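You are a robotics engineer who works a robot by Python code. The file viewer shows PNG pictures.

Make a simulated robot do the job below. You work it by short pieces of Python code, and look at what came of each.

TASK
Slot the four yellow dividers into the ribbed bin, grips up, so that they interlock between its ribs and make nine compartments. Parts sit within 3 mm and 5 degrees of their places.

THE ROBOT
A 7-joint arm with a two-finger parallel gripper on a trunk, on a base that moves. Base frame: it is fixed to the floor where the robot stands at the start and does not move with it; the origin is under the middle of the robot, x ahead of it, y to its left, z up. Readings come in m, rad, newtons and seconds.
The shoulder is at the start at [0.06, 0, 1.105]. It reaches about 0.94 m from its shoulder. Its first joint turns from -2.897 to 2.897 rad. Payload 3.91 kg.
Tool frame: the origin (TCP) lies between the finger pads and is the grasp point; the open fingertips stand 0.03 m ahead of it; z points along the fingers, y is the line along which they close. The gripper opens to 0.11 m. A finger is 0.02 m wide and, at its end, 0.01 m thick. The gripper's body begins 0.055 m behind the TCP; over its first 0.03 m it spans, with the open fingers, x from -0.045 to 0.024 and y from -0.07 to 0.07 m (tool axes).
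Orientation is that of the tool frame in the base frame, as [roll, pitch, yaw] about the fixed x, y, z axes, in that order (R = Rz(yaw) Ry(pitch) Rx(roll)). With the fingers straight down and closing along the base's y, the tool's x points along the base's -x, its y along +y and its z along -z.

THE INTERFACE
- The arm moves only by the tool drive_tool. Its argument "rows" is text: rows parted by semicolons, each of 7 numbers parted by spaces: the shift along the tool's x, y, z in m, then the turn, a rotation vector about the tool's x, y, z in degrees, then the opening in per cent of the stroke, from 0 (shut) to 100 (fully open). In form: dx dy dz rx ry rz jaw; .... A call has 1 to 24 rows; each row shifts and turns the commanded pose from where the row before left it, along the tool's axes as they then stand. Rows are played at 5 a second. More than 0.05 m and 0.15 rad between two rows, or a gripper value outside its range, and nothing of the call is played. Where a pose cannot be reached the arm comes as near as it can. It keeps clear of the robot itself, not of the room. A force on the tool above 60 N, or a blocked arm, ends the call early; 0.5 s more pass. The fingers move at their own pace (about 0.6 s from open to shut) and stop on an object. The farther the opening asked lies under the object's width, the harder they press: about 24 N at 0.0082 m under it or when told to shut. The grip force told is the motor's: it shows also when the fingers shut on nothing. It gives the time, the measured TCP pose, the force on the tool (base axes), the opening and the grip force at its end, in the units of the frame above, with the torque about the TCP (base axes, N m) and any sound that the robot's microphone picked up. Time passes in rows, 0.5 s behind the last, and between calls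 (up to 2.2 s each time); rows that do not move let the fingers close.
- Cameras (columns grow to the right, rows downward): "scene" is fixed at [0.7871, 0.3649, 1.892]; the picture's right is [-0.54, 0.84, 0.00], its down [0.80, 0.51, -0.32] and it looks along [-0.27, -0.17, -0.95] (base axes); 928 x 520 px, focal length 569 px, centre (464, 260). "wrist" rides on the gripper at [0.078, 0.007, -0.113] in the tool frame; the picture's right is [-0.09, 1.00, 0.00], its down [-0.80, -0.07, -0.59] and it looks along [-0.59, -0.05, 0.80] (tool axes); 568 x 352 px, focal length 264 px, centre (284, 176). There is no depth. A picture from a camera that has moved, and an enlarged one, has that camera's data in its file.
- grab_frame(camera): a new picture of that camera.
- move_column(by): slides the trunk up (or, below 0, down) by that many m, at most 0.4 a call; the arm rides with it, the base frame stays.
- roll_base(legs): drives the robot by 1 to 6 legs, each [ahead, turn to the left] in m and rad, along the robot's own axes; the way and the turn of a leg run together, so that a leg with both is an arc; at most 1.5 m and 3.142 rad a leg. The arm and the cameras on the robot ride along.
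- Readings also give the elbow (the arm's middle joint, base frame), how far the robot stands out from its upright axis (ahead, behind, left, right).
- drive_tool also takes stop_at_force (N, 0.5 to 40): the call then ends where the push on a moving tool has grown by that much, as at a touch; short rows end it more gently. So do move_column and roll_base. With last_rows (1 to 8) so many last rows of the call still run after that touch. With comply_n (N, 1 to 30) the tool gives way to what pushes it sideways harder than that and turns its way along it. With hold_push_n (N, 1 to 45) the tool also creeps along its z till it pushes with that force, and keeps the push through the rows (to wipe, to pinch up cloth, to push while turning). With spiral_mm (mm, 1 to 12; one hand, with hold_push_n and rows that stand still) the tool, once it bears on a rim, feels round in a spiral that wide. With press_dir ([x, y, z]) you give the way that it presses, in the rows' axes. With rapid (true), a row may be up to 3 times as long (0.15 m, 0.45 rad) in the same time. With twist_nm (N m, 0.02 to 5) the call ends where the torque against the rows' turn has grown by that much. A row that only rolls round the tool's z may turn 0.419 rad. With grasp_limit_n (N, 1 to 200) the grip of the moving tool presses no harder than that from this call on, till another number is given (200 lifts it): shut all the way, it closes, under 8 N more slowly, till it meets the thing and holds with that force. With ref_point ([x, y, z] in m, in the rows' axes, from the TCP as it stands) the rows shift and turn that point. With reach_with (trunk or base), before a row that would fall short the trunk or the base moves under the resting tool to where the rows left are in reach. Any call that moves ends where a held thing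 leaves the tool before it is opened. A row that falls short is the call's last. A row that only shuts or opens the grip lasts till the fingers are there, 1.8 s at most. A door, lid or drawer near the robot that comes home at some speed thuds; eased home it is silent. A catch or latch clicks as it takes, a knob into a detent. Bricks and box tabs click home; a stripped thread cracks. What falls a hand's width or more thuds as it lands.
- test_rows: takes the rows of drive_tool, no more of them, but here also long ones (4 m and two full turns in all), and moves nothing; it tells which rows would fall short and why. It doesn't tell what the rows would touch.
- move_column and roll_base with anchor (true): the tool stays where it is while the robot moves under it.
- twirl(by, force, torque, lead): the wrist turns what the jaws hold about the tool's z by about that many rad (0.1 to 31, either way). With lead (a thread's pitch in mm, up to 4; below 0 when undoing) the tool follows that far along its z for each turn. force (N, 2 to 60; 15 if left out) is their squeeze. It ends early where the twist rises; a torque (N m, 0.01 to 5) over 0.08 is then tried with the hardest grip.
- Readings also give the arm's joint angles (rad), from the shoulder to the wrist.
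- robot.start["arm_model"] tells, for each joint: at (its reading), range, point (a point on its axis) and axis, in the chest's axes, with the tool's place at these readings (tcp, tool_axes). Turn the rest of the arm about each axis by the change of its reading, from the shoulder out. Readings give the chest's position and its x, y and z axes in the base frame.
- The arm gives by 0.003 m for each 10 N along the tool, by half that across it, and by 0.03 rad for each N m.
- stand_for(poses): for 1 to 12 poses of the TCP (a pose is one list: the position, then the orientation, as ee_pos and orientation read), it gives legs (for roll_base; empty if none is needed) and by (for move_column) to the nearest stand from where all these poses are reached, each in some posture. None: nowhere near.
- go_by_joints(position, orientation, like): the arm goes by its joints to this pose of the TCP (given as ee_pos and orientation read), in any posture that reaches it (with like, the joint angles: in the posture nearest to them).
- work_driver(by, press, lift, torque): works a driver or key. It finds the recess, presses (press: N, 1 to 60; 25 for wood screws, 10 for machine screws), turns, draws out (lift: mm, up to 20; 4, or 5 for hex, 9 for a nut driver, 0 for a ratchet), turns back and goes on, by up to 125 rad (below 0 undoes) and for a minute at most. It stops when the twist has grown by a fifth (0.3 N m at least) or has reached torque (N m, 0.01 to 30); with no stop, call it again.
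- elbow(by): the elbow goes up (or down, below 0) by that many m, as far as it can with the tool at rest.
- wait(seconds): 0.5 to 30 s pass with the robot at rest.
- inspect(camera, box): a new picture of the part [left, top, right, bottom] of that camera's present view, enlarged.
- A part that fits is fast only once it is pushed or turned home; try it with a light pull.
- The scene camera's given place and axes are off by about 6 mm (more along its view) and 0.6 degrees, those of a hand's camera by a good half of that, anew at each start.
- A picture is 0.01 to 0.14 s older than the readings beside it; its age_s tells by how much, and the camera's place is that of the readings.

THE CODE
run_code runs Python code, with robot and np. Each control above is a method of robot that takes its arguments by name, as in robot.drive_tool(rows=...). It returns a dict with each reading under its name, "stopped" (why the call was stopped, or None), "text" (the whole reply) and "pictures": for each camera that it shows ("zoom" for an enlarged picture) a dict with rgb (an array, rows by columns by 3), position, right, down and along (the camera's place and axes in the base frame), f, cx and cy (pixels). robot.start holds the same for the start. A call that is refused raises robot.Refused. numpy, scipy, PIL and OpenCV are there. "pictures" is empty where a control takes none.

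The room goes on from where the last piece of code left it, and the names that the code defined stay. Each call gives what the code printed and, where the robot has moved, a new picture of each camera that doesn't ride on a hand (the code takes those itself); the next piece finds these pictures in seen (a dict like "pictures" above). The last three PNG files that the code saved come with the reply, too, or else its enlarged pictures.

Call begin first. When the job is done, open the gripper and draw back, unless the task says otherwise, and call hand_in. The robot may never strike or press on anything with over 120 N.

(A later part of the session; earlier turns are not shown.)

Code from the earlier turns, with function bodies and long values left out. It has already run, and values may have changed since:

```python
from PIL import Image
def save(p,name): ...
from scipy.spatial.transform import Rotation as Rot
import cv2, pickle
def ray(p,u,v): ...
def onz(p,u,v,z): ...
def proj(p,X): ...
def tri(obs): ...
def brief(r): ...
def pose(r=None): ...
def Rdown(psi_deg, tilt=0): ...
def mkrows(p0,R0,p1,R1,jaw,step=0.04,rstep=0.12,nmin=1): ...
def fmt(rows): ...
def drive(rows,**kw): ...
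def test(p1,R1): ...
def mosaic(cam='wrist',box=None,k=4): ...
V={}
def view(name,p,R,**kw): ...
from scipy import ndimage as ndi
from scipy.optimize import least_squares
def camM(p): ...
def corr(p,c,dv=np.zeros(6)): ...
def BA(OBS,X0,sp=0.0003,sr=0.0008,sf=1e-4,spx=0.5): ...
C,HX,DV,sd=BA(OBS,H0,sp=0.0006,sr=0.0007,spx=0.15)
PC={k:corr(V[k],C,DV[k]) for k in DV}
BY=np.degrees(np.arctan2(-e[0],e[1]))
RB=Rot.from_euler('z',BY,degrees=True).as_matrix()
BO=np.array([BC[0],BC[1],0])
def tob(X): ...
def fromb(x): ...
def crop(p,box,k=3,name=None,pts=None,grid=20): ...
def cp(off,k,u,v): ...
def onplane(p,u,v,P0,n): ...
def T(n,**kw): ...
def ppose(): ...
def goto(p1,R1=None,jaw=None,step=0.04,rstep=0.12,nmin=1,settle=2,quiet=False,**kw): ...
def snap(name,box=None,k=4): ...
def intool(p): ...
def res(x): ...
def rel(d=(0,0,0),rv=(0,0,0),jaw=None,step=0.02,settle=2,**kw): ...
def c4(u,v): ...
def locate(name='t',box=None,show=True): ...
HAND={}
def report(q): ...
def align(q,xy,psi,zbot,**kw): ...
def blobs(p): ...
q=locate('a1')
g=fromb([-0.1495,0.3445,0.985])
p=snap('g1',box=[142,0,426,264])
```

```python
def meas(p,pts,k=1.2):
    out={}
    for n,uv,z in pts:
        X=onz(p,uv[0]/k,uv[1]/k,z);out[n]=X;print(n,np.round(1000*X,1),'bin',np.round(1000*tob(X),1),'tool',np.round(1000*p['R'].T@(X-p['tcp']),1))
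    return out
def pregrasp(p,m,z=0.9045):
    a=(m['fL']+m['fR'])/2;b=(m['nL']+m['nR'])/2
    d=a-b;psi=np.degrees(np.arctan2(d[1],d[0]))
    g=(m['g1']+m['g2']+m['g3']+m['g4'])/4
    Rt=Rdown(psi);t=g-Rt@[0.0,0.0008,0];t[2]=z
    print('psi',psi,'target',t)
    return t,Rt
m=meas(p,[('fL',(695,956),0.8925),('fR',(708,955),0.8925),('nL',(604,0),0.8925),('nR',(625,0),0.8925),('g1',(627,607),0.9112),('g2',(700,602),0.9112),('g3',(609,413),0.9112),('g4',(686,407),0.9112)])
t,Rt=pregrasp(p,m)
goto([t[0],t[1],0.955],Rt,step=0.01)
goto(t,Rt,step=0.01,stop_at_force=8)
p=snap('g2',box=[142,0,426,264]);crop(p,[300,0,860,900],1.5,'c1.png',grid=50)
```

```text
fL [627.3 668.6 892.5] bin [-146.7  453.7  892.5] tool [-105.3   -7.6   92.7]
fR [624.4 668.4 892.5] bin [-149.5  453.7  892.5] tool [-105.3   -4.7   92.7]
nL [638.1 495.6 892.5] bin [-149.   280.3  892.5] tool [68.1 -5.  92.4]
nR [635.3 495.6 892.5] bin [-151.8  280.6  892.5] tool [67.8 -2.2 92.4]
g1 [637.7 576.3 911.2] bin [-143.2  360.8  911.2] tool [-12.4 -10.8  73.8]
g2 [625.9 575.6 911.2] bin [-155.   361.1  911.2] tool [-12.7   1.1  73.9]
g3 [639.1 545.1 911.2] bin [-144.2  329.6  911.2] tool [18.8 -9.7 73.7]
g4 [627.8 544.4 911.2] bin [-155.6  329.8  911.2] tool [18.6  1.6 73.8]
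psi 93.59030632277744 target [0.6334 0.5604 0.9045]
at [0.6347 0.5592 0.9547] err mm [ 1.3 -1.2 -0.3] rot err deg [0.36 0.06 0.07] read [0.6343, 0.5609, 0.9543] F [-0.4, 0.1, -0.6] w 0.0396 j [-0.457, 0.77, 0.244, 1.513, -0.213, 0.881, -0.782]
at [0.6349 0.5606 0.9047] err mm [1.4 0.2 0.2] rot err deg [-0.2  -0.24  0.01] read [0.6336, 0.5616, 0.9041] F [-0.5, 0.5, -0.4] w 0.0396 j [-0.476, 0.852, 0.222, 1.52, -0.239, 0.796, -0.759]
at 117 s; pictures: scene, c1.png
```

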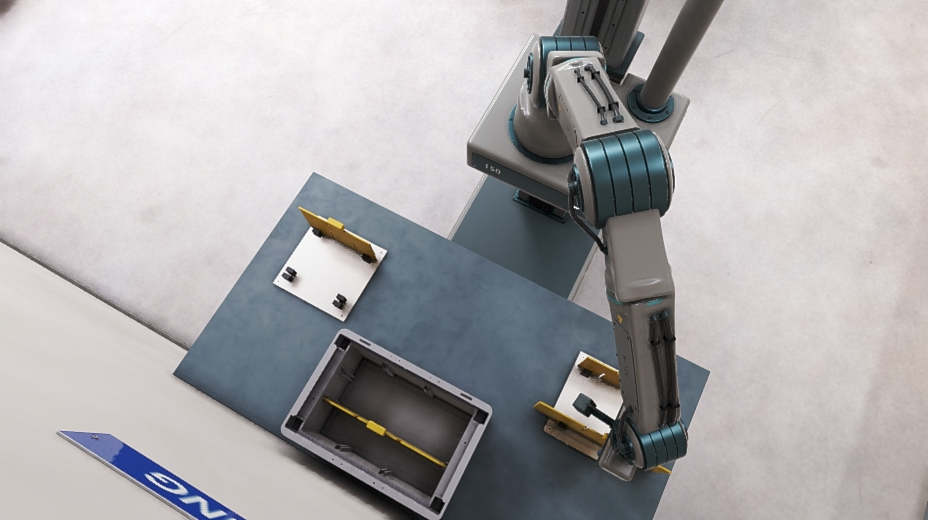

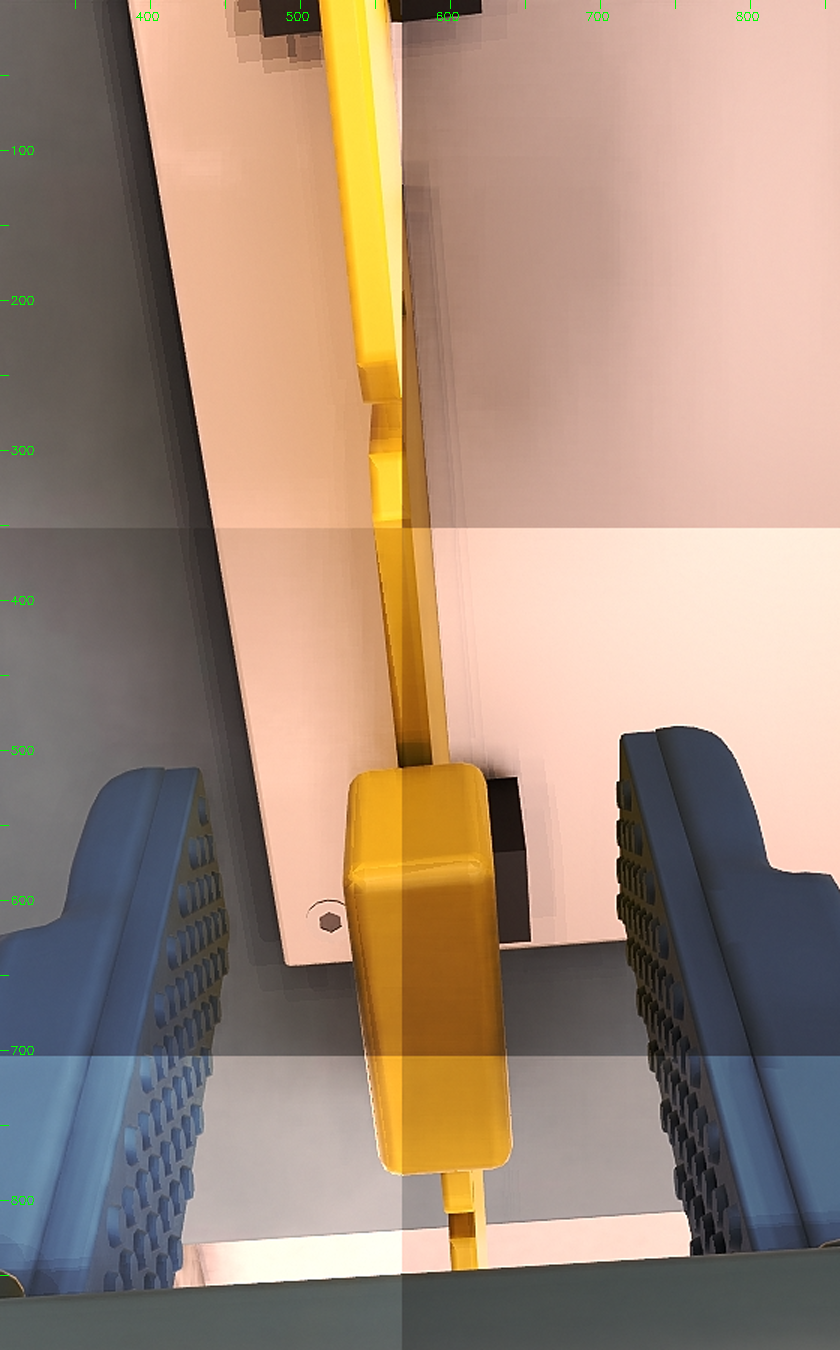

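```python
r=rel([0,0.0008,0],jaw=14,settle=3)
r=rel(jaw=0,settle=4)
p=snap('g3',box=[142,0,426,264]);print(p['tcp'],np.degrees(Rot.from_matrix(p['R']@Rt.T).as_rotvec()))
r=rel([0,0,-0.03],step=0.005,stop_at_force=12)
p=snap('g4',box=[142,0,426,264]);print(p['tcp'])
Image.fromarray(np.hstack([crop(PC[k],[380,0,800,900],1.5,grid=50) for k in ('g3','g4')])).save('c1.png')
```

```text
t 118.5 stop None pos [0.6327, 0.5625, 0.9041] ori [-3.138, -0.002, -1.507] F [-1.0, -0.3, 0.4] T [-0.01, 0.0, 0.03] w 0.0154 g 0.1
t 120.0 stop None pos [0.6331, 0.5623, 0.9041] ori [-3.138, -0.002, -1.507] F [0.5, -0.6, 1.2] T [-0.01, -0.04, 0.02] w 0.0115 g 23.7
[0.6332 0.5614 0.9057] [-0.255  -0.1396  0.1139]
t 122.3 stop None pos [0.632, 0.5612, 0.9341] ori [-3.138, -0.002, -1.507] F [0.4, 0.1, -1.5] T [0.01, 0.01, 0.0] w 0.0115 g 24.1
[0.6342 0.5613 0.9351]
at 123 s; pictures: scene, c1.png
```

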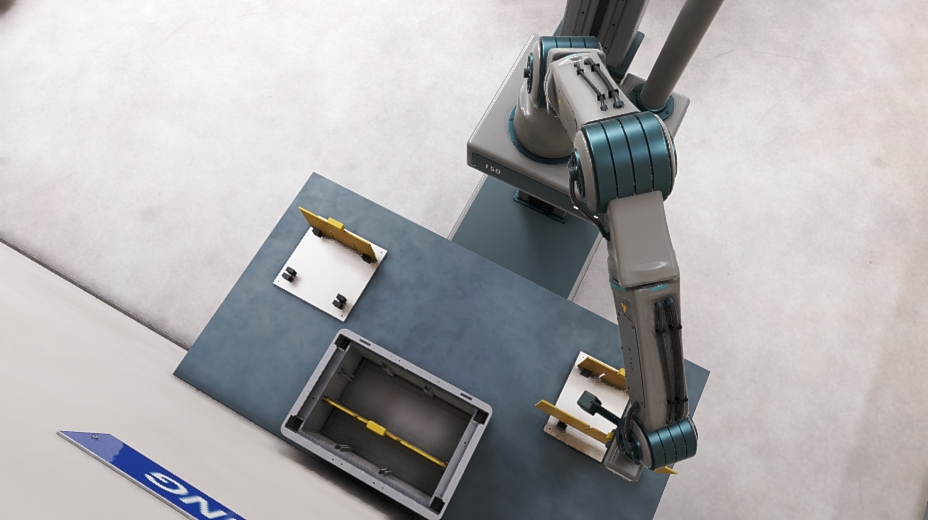

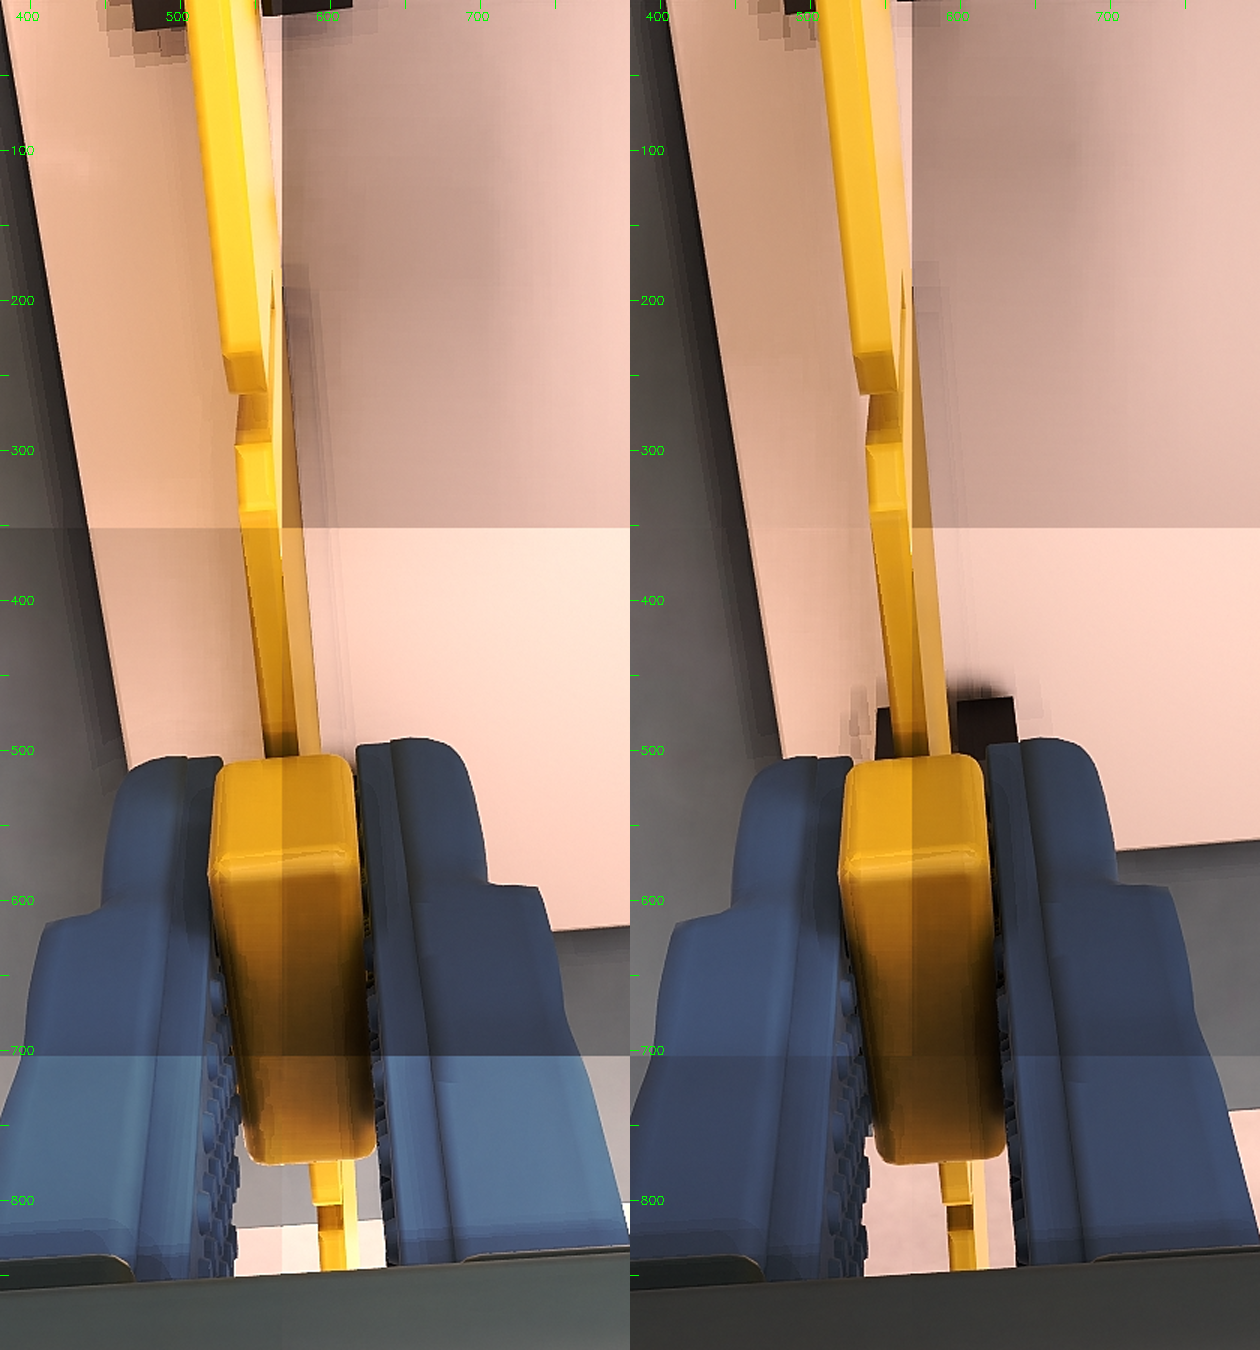

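```python
pt=intool(PC['g4'])
pitch=Rot.from_matrix(PC['g3']['R'].T@Rt).as_rotvec()[1];print('pitch deg',np.degrees(pitch))
Rh=Rot.from_rotvec([0,pitch,0]).as_matrix()
for zt in (0.0115,0.0125):
    P={n:onplane(pt,*c4(*uv),np.array([0,0,zt]),Rh[:,2]) for n,uv in [('L0',(817,0)),('R0',(857,0)),('L1',(853,354)),('R1',(892,351)),('L2',(870,513)),('R2',(906,509)),('L3',(945,1205)),('R3',(972,1204))]}
    print(zt,{k:list(np.round(v*1000,2)[:2].astype(float)) for k,v in P.items()})
    n1=(P['L1']+P['R1']+P['L2']+P['R2'])/4;hw=(P['L1']+P['R1']-P['L2']-P['R2'])[0]/4;n2=(P['L3']+P['R3'])/2-[hw,0,0]
    print('spacing',n1[0]-n2[0],'mid',(n1+n2)/2)
p0,R0=ppose()
goto([p0[0],p0[1],1.075],R0,step=0.03)
goto([0.66,0.40,1.08],Rdown(BY+45),step=0.03,rstep=0.1)
goto([0.68,0.28,1.08],Rdown(BY-45),step=0.03,rstep=0.1)
tg=fromb([-0.034,-0.0125,1.075])
goto(tg,Rdown(BY-90),step=0.03,rstep=0.1)
q=locate('h1');crop(q,[0,0,2272,1056],0.7,'c1.png',grid=100)
```

```text
pitch deg -0.2632224456362195
0.0115 {'L0': [np.float64(72.05), np.float64(-0.36)], 'R0': [np.float64(71.81), np.float64(2.26)], 'L1': [np.float64(50.13), np.float64(-0.49)], 'R1': [np.float64(50.07), np.float64(2.4)], 'L2': [np.float64(38.4), np.float64(-0.5)], 'R2': [np.float64(38.45), np.float64(2.34)], 'L3': [np.float64(-34.44), np.float64(-0.43)], 'R3': [np.float64(-34.56), np.float64(2.42)]}
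spacing 0.08459994484571753 mid [0.002  0.001  0.0115]
0.0125 {'L0': [np.float64(72.01), np.float64(-0.42)], 'R0': [np.float64(71.76), np.float64(2.23)], 'L1': [np.float64(49.91), np.float64(-0.55)], 'R1': [np.float64(49.85), np.float64(2.37)], 'L2': [np.float64(38.08), np.float64(-0.56)], 'R2': [np.float64(38.13), np.float64(2.31)], 'L3': [np.float64(-35.33), np.float64(-0.48)], 'R3': [np.float64(-35.46), np.float64(2.39)]}
spacing 0.0852750698254264 mid [0.0014 0.0009 0.0125]
at [0.6315 0.561  1.0752] err mm [-2.7 -0.4  0.2] rot err deg [ 0.01 -0.01  0.03] read [0.6302, 0.5617, 1.0754] F [-0.4, -0.5, -1.7] w 0.0115 j [-0.447, 0.618, 0.279, 1.41, -0.182, 1.138, -0.799]
at [0.6608 0.4004 1.0798] err mm [ 0.8  0.4 -0.2] rot err deg [0.05 0.17 0.08] read [0.6606, 0.4009, 1.0795] F [0.2, 0.1, -0.1] w 0.0115 j [-0.279, 0.447, 0.094, 1.665, -0.045, 1.033, -0.393]
at [0.679  0.2799 1.078 ] err mm [-1.  -0.1 -2. ] rot err deg [ 0.29 -0.26 -0.21] read [0.6807, 0.2806, 1.0788] F [-1.1, -1.1, -0.4] w 0.0115 j [-0.311, 0.41, -0.258, 1.74, 0.126, 1.004, 0.801]
at [0.7764 0.2127 1.0754] err mm [1.4 0.4 0.4] rot err deg [-0.13  0.06  0.31] read [0.7768, 0.213, 1.0763] F [-0.6, 0.1, 0.1] w 0.0115 j [-0.25, 0.663, -0.454, 1.374, 0.295, 1.173, 1.335]
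holes [0, 1, 4, 5, 6] maxres px 0.12 dev [-0.1  0.1  0.6 -0.7 -0.2  1.6]
at 133 s; pictures: scene, c1.png
```

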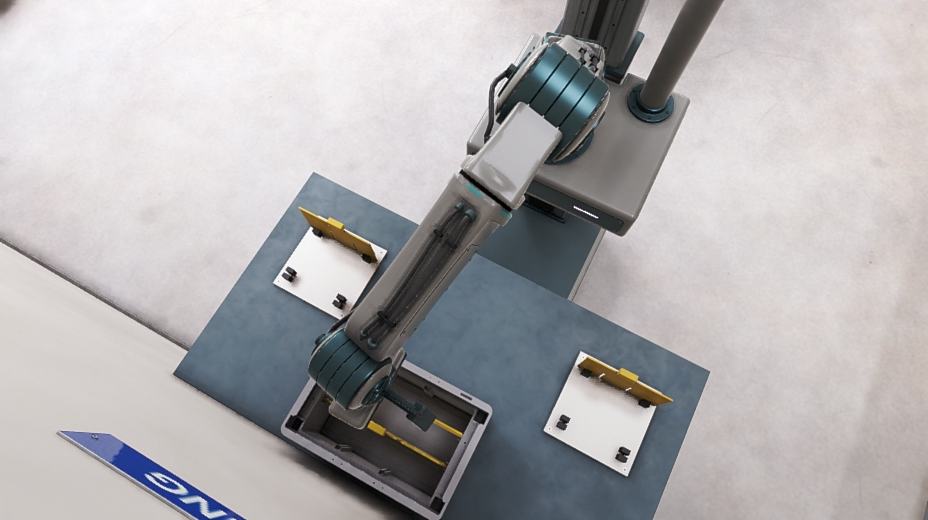

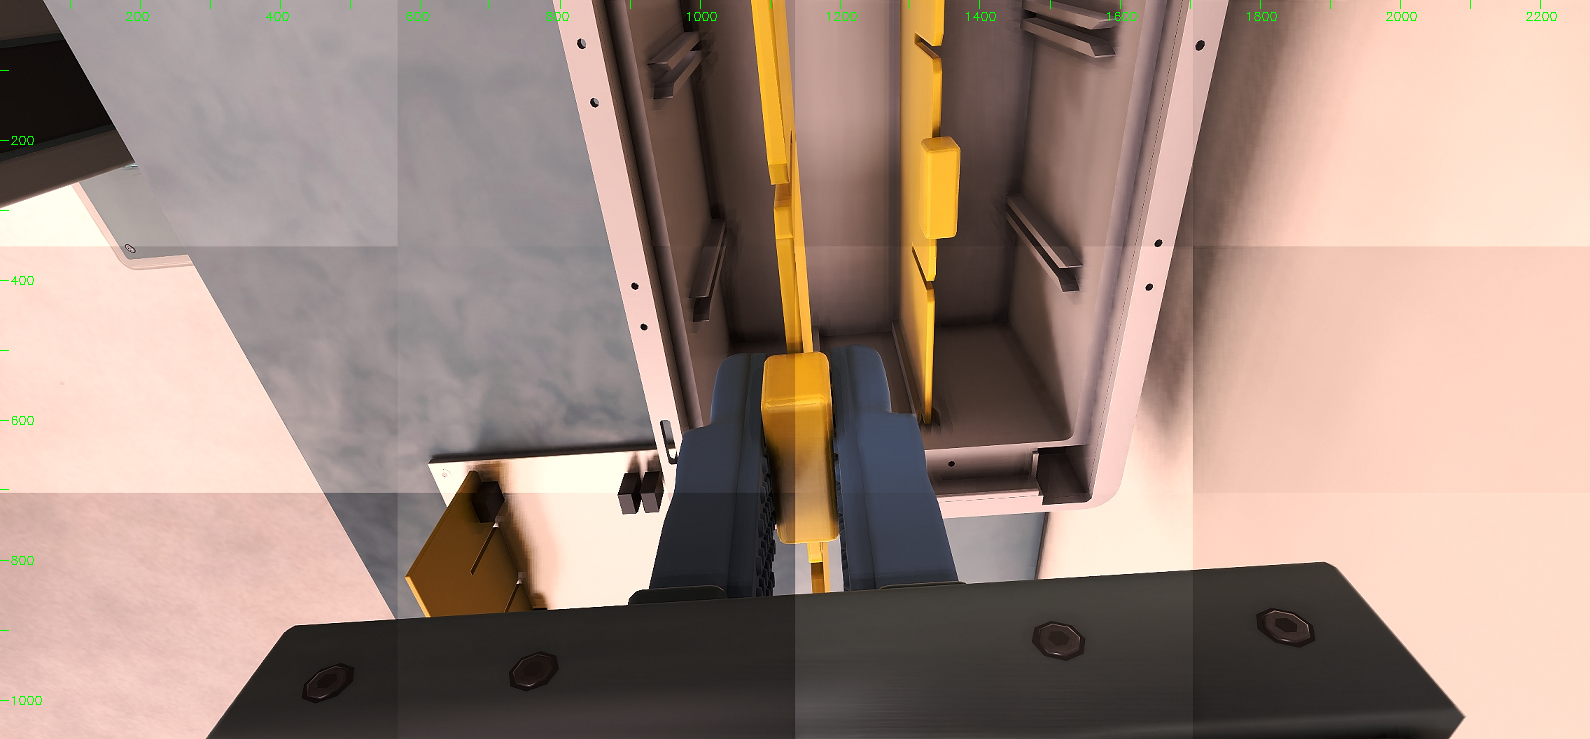

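```python
HAND.update(o=np.array([0.0016,0.0009,0.0121]),R=Rh,xa=0.1325,xb=-0.1075)
report(q)
XY=(-0.034,-0.0125)
for zb in (0.94,0.922,0.899):
    r=align(q,XY,-90,zb,step=0.004,stop_at_force=4)
    q=locate();report(q)
    if r['stopped']: break
r=robot.inspect(camera='scene',box=[380,390,520,480]);save(r['pictures']['zoom'],'c2.png')
crop(q,[0,0,2272,1056],0.7,'c1.png',grid=100)
```

```text
bottom a [-32.8 121.3 958.3] bottom b [ -30.7 -118.7  960.1] top mid [ -31.6  -10.4 1063.8] F [0.5, -0.3, -0.5]
t 134.6 stop None pos [0.7734, 0.2104, 1.0569] ori [-3.135, -0.006, 1.637] F [0.8, -0.1, -0.8] T [0.05, 0.0, -0.02] w 0.0115 g 23.9
holes [0, 1, 4, 5, 6] maxres px 0.14 dev [ 0.6  1.  -0.1 -0.6 -0.   2.8]
bottom a [-33.6 120.2 939.5] bottom b [ -35.9 -119.8  939.6] top mid [ -34.2  -12.3 1044. ] F [1.6, -0.7, -1.0]
t 136.8 stop None pos [0.7742, 0.2086, 1.0381] ori [3.14, -0.007, 1.646] F [0.1, 0.3, -1.7] T [0.0, -0.03, -0.01] w 0.0115 g 23.5
holes [0, 1, 4, 5, 6] maxres px 0.07 dev [ 0.9  1.3 -0.1 -0.4  0.1  2.2]
bottom a [-33.8 119.7 922.7] bottom b [ -33.9 -120.3  921.8] top mid [ -34.1  -13.2 1026.7] F [-0.1, 0.2, -0.9]
t 139.2 stop None pos [0.7729, 0.2102, 1.0135] ori [3.137, -0.001, 1.646] F [-0.6, -0.3, -0.4] T [0.0, 0.01, 0.05] w 0.0115 g 24.0
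holes [0, 1, 2, 4, 5, 6] maxres px 0.33 dev [-0.3  0.8  0.1 -1.9  0.8  0.6]
bottom a [-33.7 120.1 897.3] bottom b [ -33.9 -119.9  898.7] top mid [ -34.3  -11.8 1002.5] F [-0.7, -0.4, -1.9]
at 140 s; pictures: scene, c2.png, c1.png
```

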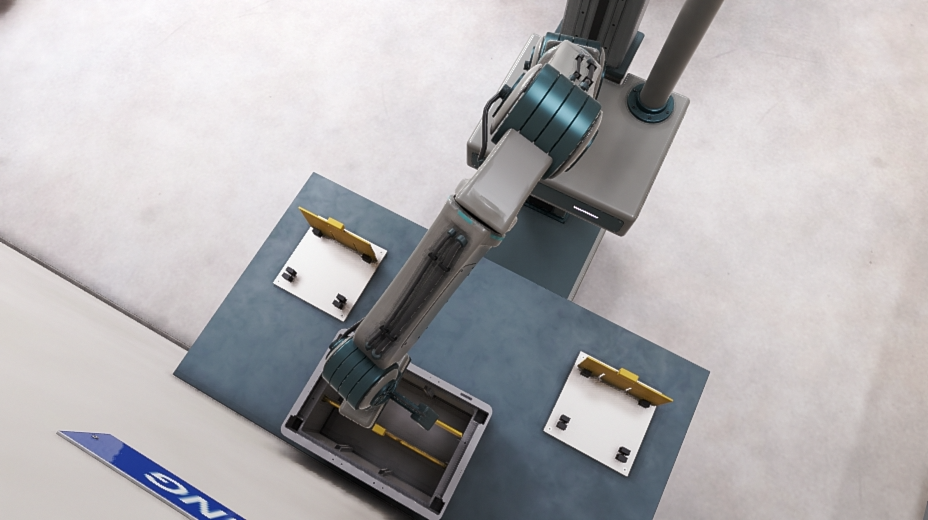

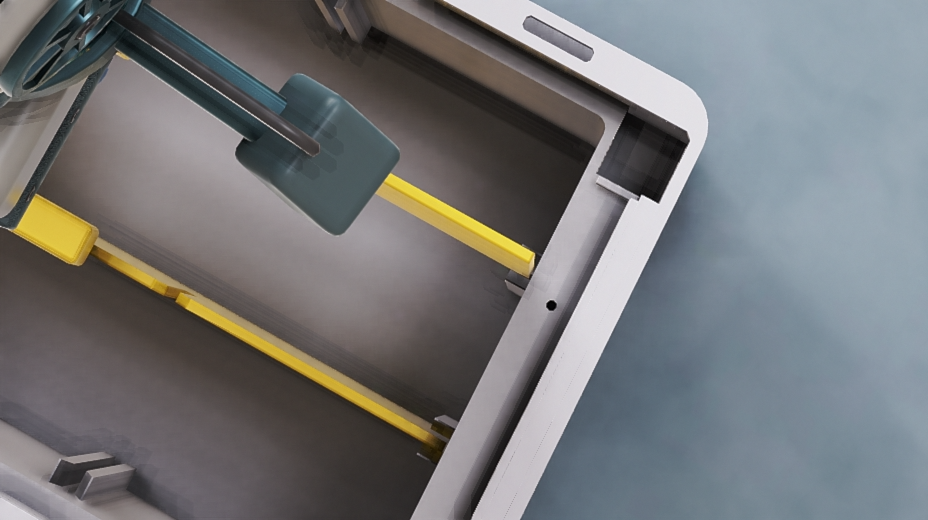

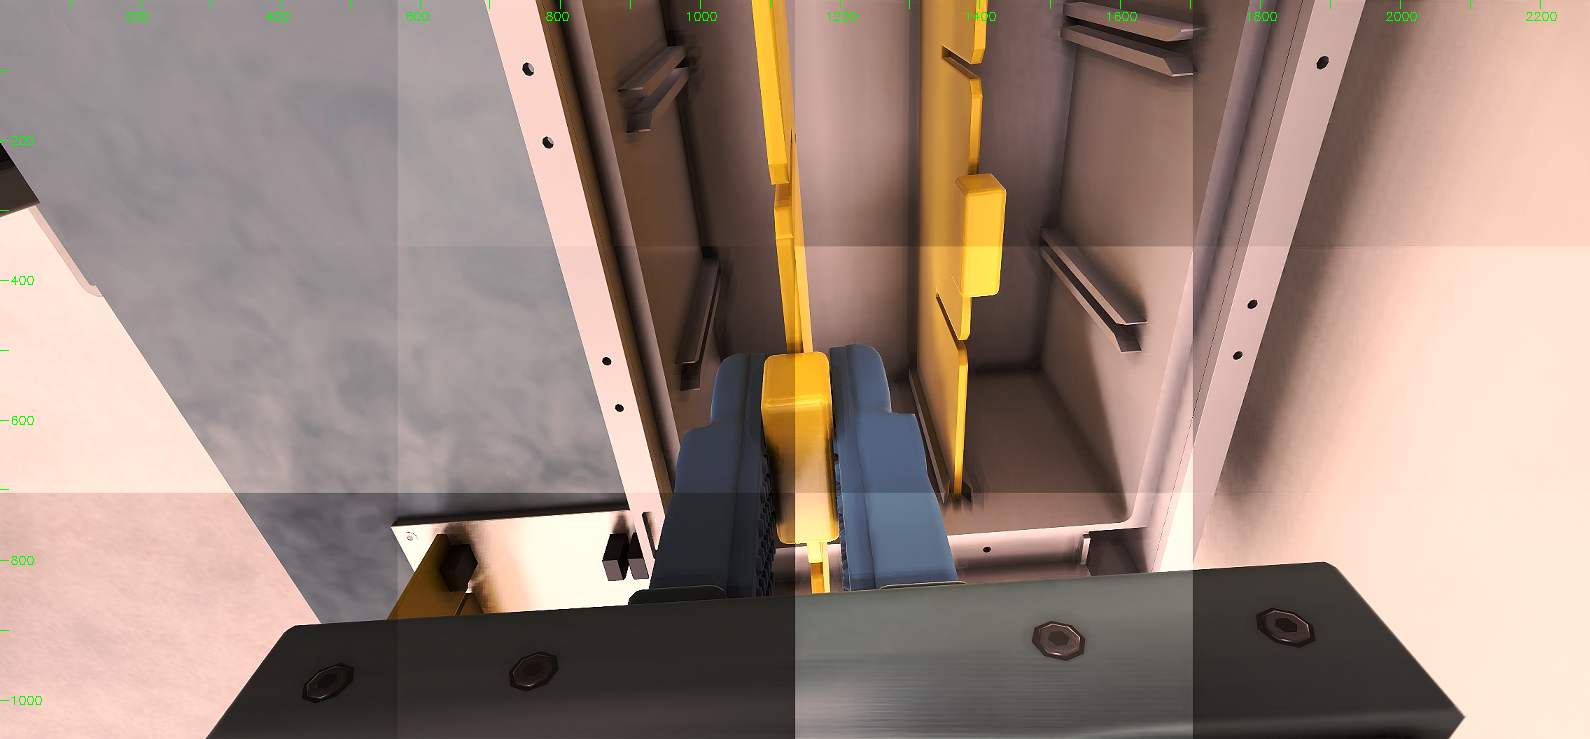

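```python
for zb in (0.874,0.846,0.818,0.793):
    r=align(q,XY,-90,zb,step=0.003,stop_at_force=4.5)
    q=locate();report(q)
    if r['stopped']: break
else:
    r=rel([0,0,0.014],step=0.001,stop_at_force=3)
    q=locate();report(q)
crop(q,[0,0,2272,1056],0.7,'c1.png',grid=100)
```

```text
t 142.2 stop None pos [0.7767, 0.2093, 0.991] ori [-3.139, -0.009, 1.649] F [0.2, 0.3, 0.2] T [-0.04, 0.0, 0.01] w 0.0115 g 23.9
holes [0, 1, 2, 3, 4, 5, 6] maxres px 0.41 dev [-0.1  0.6 -0.7 -0.9  0.5  0.6]
bottom a [-34.  119.6 875.1] bottom b [ -33.  -120.4  874.2] top mid [-33.3 -13.3 979.1] F [0.2, -0.1, -0.4]
t 145.4 stop None pos [0.7735, 0.2105, 0.962] ori [-3.139, -0.009, 1.649] F [-0.5, 0.3, -1.1] T [0.01, -0.03, -0.03] w 0.0115 g 23.5
holes [0, 1, 2, 3, 4, 5, 6] maxres px 0.33 dev [-0.7  1.  -0.2 -1.1 -1.5 -0.1]
bottom a [-34.6 120.5 846. ] bottom b [ -33.5 -119.5  844.9] top mid [-34.  -12.4 949.9] F [0.6, -0.2, -0.6]
t 149.0 stop None pos [0.7727, 0.2108, 0.9359] ori [3.137, 0.001, 1.645] F [0.5, -0.2, -0.5] T [-0.02, -0.07, 0.14] w 0.0115 g 23.7
holes [0, 1, 2, 3, 4, 5] maxres px 0.19 dev [ 1.5  0.9 -1.1  0.3 -0.7  3.5]
bottom a [-34.4 120.  817.8] bottom b [ -33.6 -120.   818.7] top mid [-34.6 -12.1 922.8] F [1.4, 0.9, 0.4]
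t 152.0 stop None pos [0.7739, 0.2109, 0.9104] ori [-3.136, 0.002, 1.642] F [0.3, 0.1, -2.1] T [-0.02, -0.02, 0.01] w 0.0115 g 24.2
holes [] maxres px None dev [0. 0. 0. 0. 0. 0.]
bottom a [-35.6 119.3 792.6] bottom b [ -36.6 -120.7  793.9] top mid [-35.8 -12.6 897.8] F [-1.1, -0.6, -1.2]
STOPPED stopped in row 9: the force on the tool changed by as much as was asked; the commanded pose now lies on the row's line, as far along as the tool got
t 154.8 stop stopped in row 9: the force on the tool changed by as much as was asked; the commanded pose now lies on the row's line, as far along as the tool got pos [0.772, 0.2102, 0.9038] ori [-3.139, -0.003, 1.642] F [0.4, -0.5, 1.0] T [0.07, 0.0, -0.01] w 0.0115 g 23.9
holes [2, 3] maxres px 0.37 dev [ 0.8  0.8 -1.3  1.8  0.1  4.5]
bottom a [-34.5 119.9 786.9] bottom b [ -34.6 -120.1  786.8] top mid [-34.1 -12.6 891.3] F [0.1, 0.2, 0.0]
at 155 s; pictures: scene, c1.png
```

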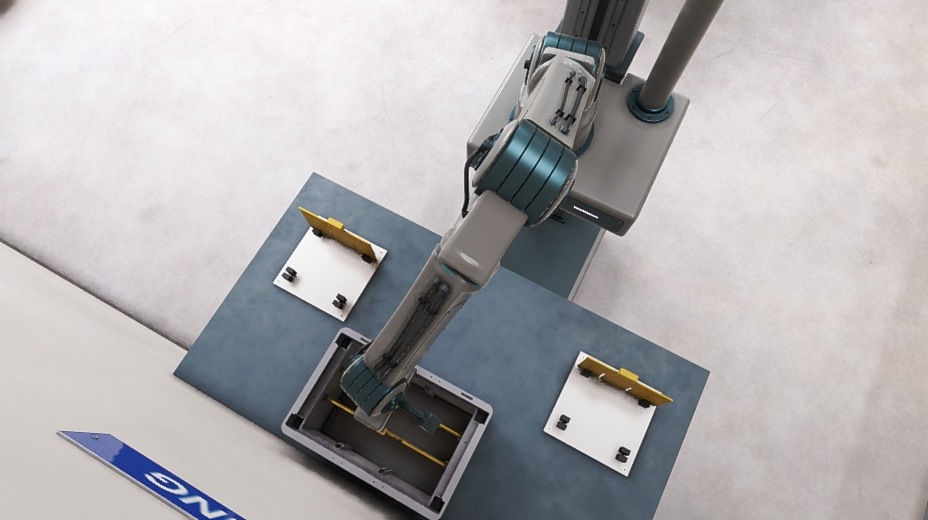

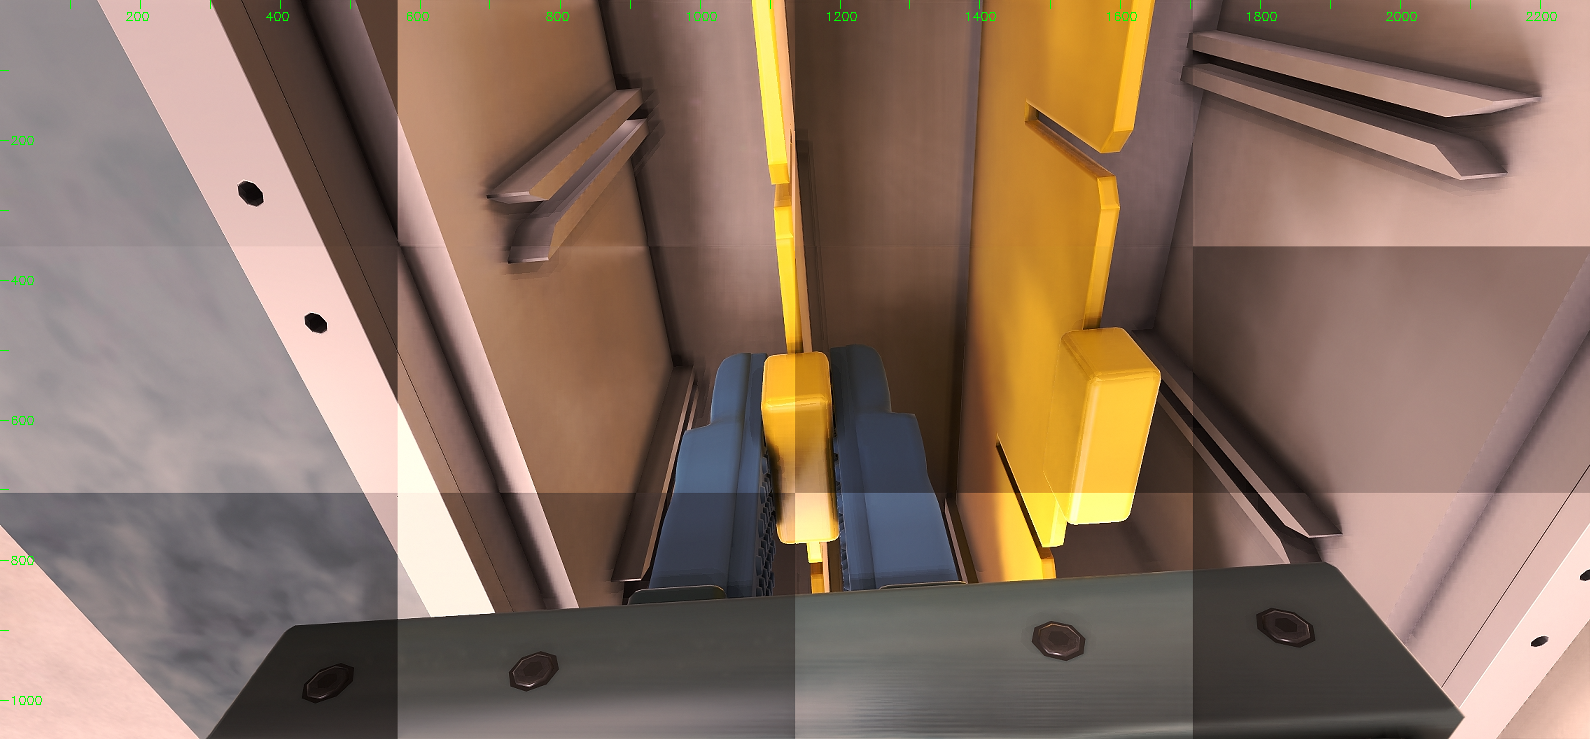

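```python
r=rel(jaw=26,settle=4)
r=rel([0,0,-0.05],step=0.01,stop_at_force=6)
r=rel([0,0,-0.09],step=0.03)
r=rel(jaw=100,settle=3)
HB=tob(HX).copy()
def holes(p,tol=30):
    b=blobs(p);uv=proj(p,HX);ob=[]
    for j in range(8):
        if not(15<uv[j,0]<p['rgb'].shape[1]-15 and 15<uv[j,1]<p['rgb'].shape[0]-15): continue
        d=np.linalg.norm(b[:,:2]-uv[j],axis=1);i=d.argmin()
        if d[i]<tol: ob.append((j,b[i,:2]))
    return ob
def rebin(names):
    global HX,BO,RB,BY
    ob={k:holes(corr(V[k],C),20) for k in names};print({k:[j for j,u in ob[k]] for k in ob})
    def H(x): return HB@Rot.from_euler('z',np.radians(BY)+x[2]).as_matrix().T+BO+[x[0],x[1],0]
    def res(x):
        D=x[3:].reshape(-1,6);X=H(x)
        return np.concatenate([np.ravel([(proj(corr(V[k],C,D[i]),X[j])-u)/0.15 for i,k in enumerate(names) for j,u in ob[k]]),(D[:,:3]/0.0006).ravel(),(D[:,3:]/0.0007).ravel()])
    s=least_squares(res,np.zeros(3+6*len(names)),x_scale=1e-3,loss='soft_l1',f_scale=2);x=s.x
    print('bin shift mm',x[:2]*1000,'deg',np.degrees(x[2]),'cost',s.cost)
    HX=H(x);BO=BO+[x[0],x[1],0];BY=BY+np.degrees(x[2]);RB=Rot.from_euler('z',BY,degrees=True).as_matrix()
    for i,k in enumerate(names): PC[k]=corr(V[k],C,x[3+6*i:9+6*i])
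goto([0.80,0.22,1.04],Rdown(BY-90));snap('a2')
goto([0.755,0.225,1.06],Rdown(BY));snap('a3')
rebin(['a2','a3']);print(BO,BY)
crop(PC['a3'],[500,0,1800,900],1.2,'c1.png',grid=100)
```

```text
t 157.1 stop None pos [0.7721, 0.2103, 0.9036] ori [-3.139, -0.003, 1.642] F [0.6, 0.2, 0.3] T [-0.03, -0.02, 0.01] w 0.0283 g 0.1
t 159.7 stop None pos [0.7723, 0.2093, 0.9544] ori [-3.139, -0.003, 1.642] F [0.0, -0.5, 0.0] T [0.01, -0.01, 0.01] w 0.0283 g 0.0
t 160.7 stop None pos [0.7743, 0.2088, 1.0458] ori [-3.139, -0.003, 1.642] F [0.1, 0.0, 0.5] T [0.03, 0.04, 0.01] w 0.0283 g 0.1
t 162.1 stop None pos [0.7742, 0.2088, 1.0456] ori [-3.139, -0.001, 1.642] F [1.3, -0.1, -0.7] T [-0.01, 0.0, 0.01] w 0.1098 g 0.0
at [0.7999 0.2209 1.039 ] err mm [-0.1  0.9 -1. ] rot err deg [ 0.16  0.2  -0.35] read [0.8008, 0.2205, 1.0375] F [0.3, 0.4, 0.6] w 0.1098 j [-0.225, 0.764, -0.426, 1.299, 0.321, 1.148, 1.354]
at [0.7566 0.2244 1.0598] err mm [ 1.6 -0.6 -0.2] rot err deg [-0.21 -0.23  0.44] read [0.7561, 0.2254, 1.0604] F [0.0, -0.1, -0.6] w 0.1098 j [-0.045, 0.586, -0.08, 1.491, 0.045, 1.063, -0.044]
{'a2': [0, 1, 2, 3, 5, 6], 'a3': [0, 1, 2, 3, 4, 5, 6, 7]}
bin shift mm [-1.99   -1.4043] deg -0.5140335277478003 cost 6.269143950974221
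[0.806 0.226 0.   ] 3.8430249434665846
at 167 s; pictures: scene, c1.png
```

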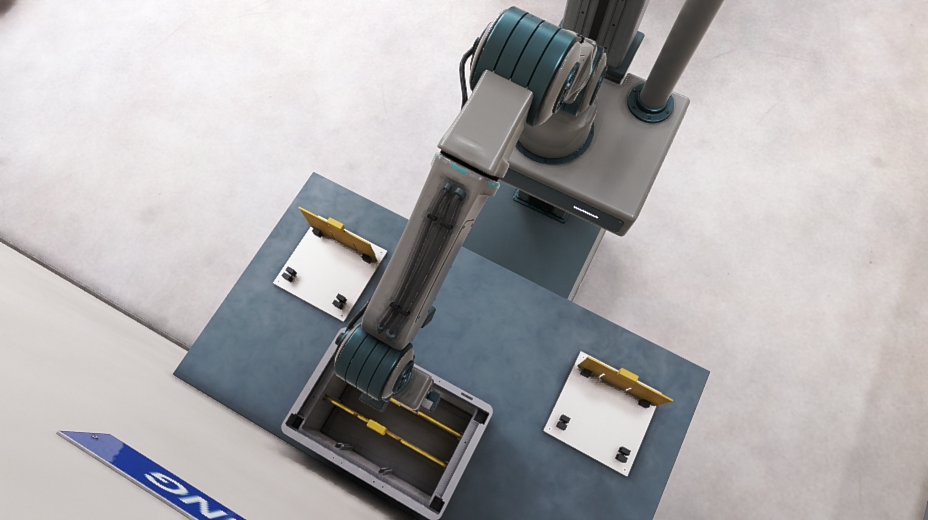

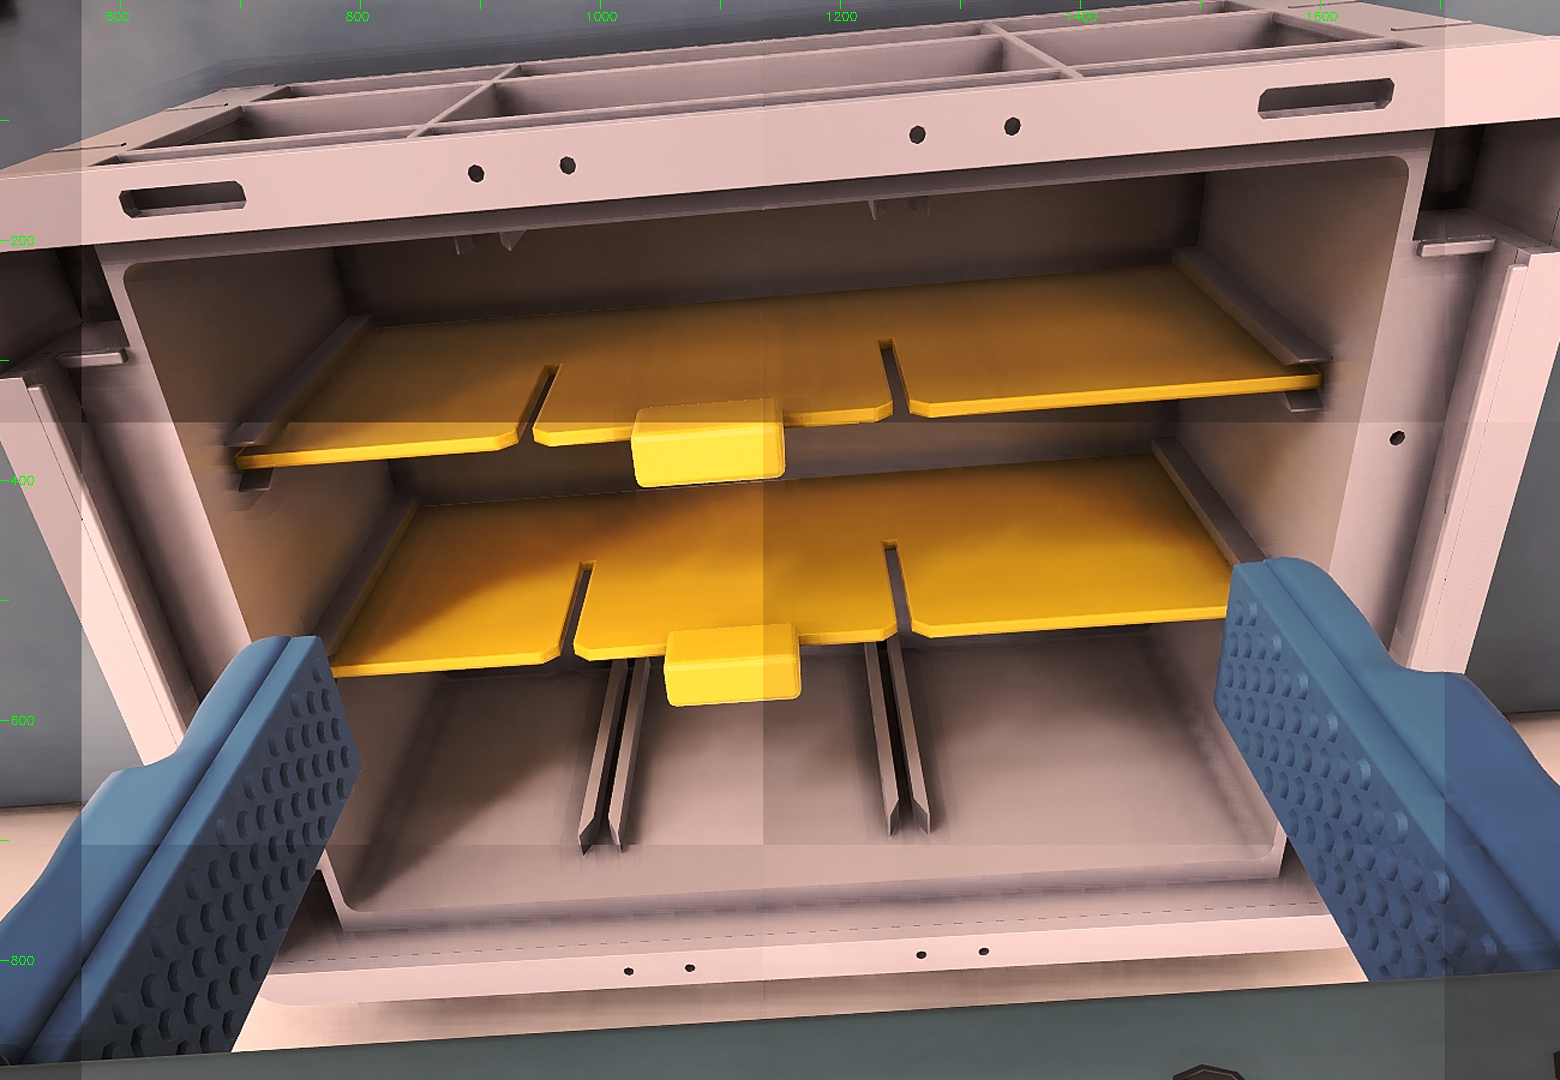

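```python
q=PC['a3']
for n,uv,x in [('n1a',(547,366),-0.0355),('n1b',(563,365),-0.0355),('n2a',(877,340),-0.0355),('n2b',(893,339),-0.0355),('end',(235,456),-0.0355),('end',(1320,372),-0.0355),('n1a',(582,562),0.0185),('n1b',(596,561),0.0185),('n2a',(883,541),0.0185),('n2b',(897,540),0.0185)]:
    print(n,np.round(1000*tob(onplane(q,*cp((500,0),1.2,*uv),fromb([x,0,0]),RB[:,0])),1))
r=rel(jaw=36,settle=1)
goto([0.62,0.0,1.05],Rdown(-50))
goto([0.568,-0.062,0.985],Rdown(-86.3),step=0.02)
p=snap('g1',box=[142,0,426,264]);crop(p,[0,0,1136,1056],1.2,'c1.png',grid=50)
```

```text
n1a [-35.5 -57.1 837.4]
n1b [-35.5 -52.9 837.6]
n2a [-35.5  27.9 837.6]
n2b [-35.5  31.9 837.9]
end [ -35.5 -121.7  889. ]
end [-35.5 121.  888.8]
n1a [ 18.5 -56.8 838.1]
n1b [ 18.5 -52.8 838.1]
n2a [ 18.5  28.2 838.5]
n2b [ 18.5  32.1 838.5]
t 168.4 stop None pos [0.7563, 0.2254, 1.0601] ori [-3.136, 0.001, -3.062] F [0.4, -0.3, 0.2] T [0.02, 0.0, 0.03] w 0.0396 g 0.1
at [0.6197 0.     1.0524] err mm [-0.3  0.   2.4] rot err deg [ 0.06  0.18 -0.21] read [0.6194, 0.0004, 1.0524] F [-0.3, -0.2, -0.5] w 0.0396 j [0.194, 0.384, -0.363, 1.883, 0.169, 0.906, 0.323]
at [ 0.568  -0.0626  0.985 ] err mm [ 0.  -0.6 -0. ] rot err deg [-0.11  0.19  0.03] read [0.5674, -0.0617, 0.9833] F [-0.6, 0.0, 0.6] w 0.0396 j [0.265, 0.485, -0.483, 2.002, 0.326, 0.731, 0.641]
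at 173 s; pictures: scene, c1.png
```

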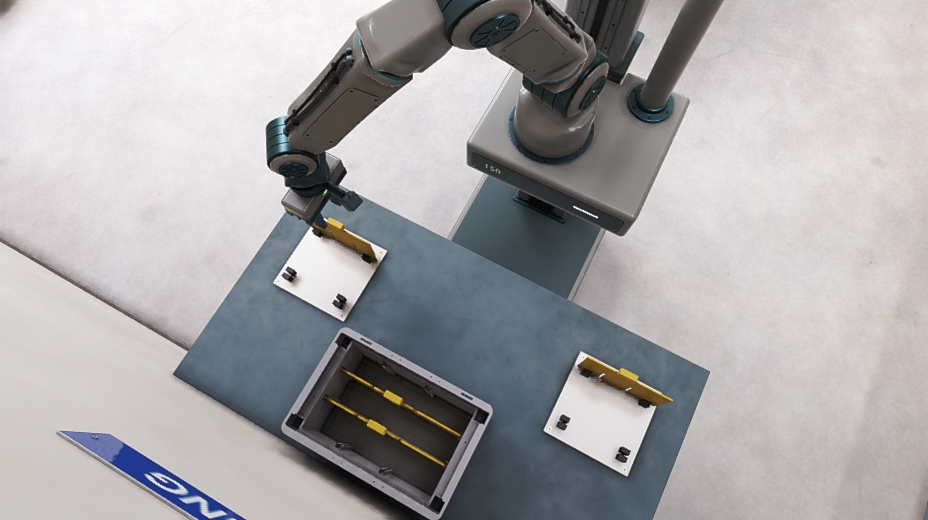

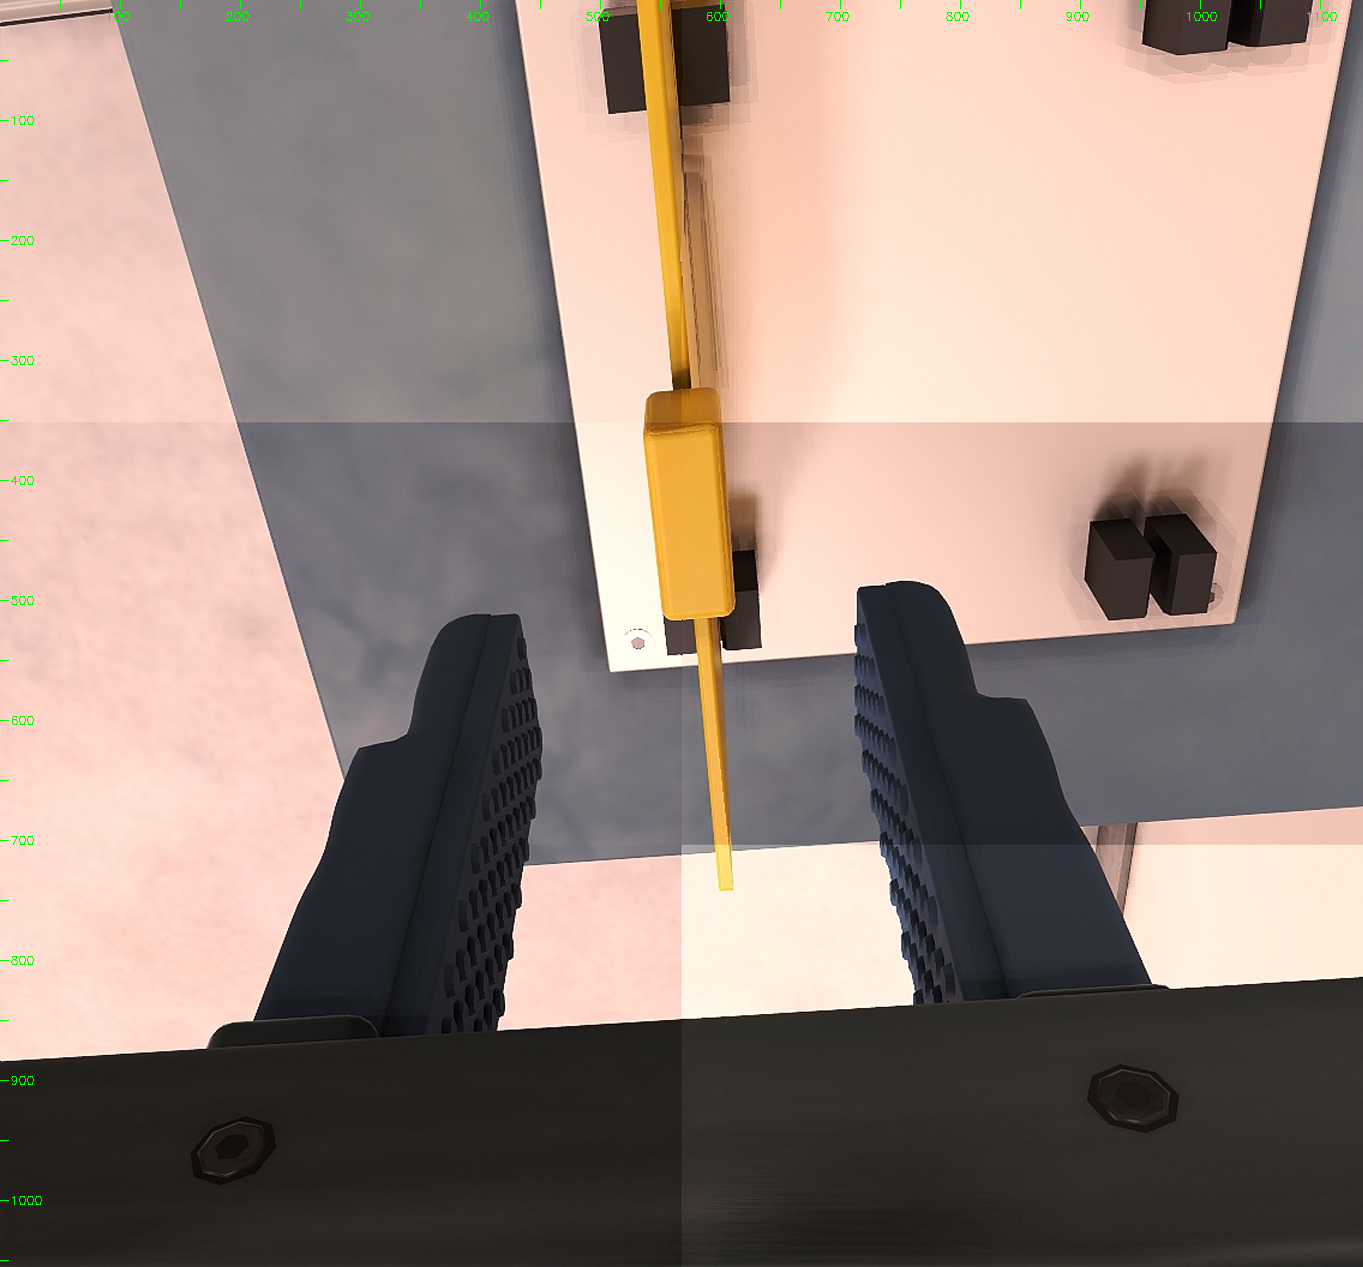

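```python
m=meas(p,[('fL',(719,890),0.8925),('fR',(733,889),0.8925),('nL',(637,0),0.8925),('nR',(658,0),0.8925),('g1',(663,619),0.9112),('g2',(735,613),0.9112),('g3',(644,431),0.9112),('g4',(721,425),0.9112)])
t,Rt=pregrasp(p,m);t=t+Rt@[0.003,0,0]
goto([t[0],t[1],0.95],Rt,step=0.01)
goto(t,Rt,step=0.01,stop_at_force=8)
p=snap('g2',box=[142,0,426,264]);crop(p,[300,0,860,900],1.5,'c1.png',grid=50)
```

```text
fL [ 572.5 -150.1  892.5] bin [-258.1 -359.5  892.5] tool [-87.5  -1.   92.7]
fR [ 575.4 -149.8  892.5] bin [-255.2 -359.5  892.5] tool [-87.5   1.9  92.7]
nL [562.6   4.8 892.5] bin [-257.6 -204.4  892.5] tool [67.7 -0.5 92.4]
nR [565.5   4.7 892.5] bin [-254.8 -204.6  892.5] tool [67.4  2.3 92.4]
g1 [563.6 -78.1 911.2] bin [-262.2 -287.2  911.2] tool [-15.1  -5.2  73.9]
g2 [575.3 -77.3 911.2] bin [-250.5 -287.2  911.2] tool [-15.1   6.6  73.8]
g3 [561.8 -47.3 911.2] bin [-261.9 -256.4  911.2] tool [15.7 -4.9 73.8]
g4 [573.2 -46.7 911.2] bin [-250.5 -256.5  911.2] tool [15.5  6.5 73.8]
psi -86.325776751161 target [ 0.5677 -0.0624  0.9045]
at [ 0.5677 -0.0592  0.9487] err mm [ 0.2  0.3 -1.3] rot err deg [ 0.27 -0.28  0.14] read [0.5666, -0.0582, 0.9485] F [0.2, -0.2, -0.3] w 0.0396 j [0.3, 0.543, -0.438, 2.03, 0.38, 0.646, 0.595]
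at [ 0.5674 -0.0604  0.9048] err mm [-0.1 -1.   0.3] rot err deg [-0.11  0.2  -0.24] read [0.5659, -0.0581, 0.9059] F [-0.7, -0.1, 0.8] w 0.0396 j [0.339, 0.634, -0.389, 2.037, 0.435, 0.552, 0.56]
at 177 s; pictures: scene, c1.png
```

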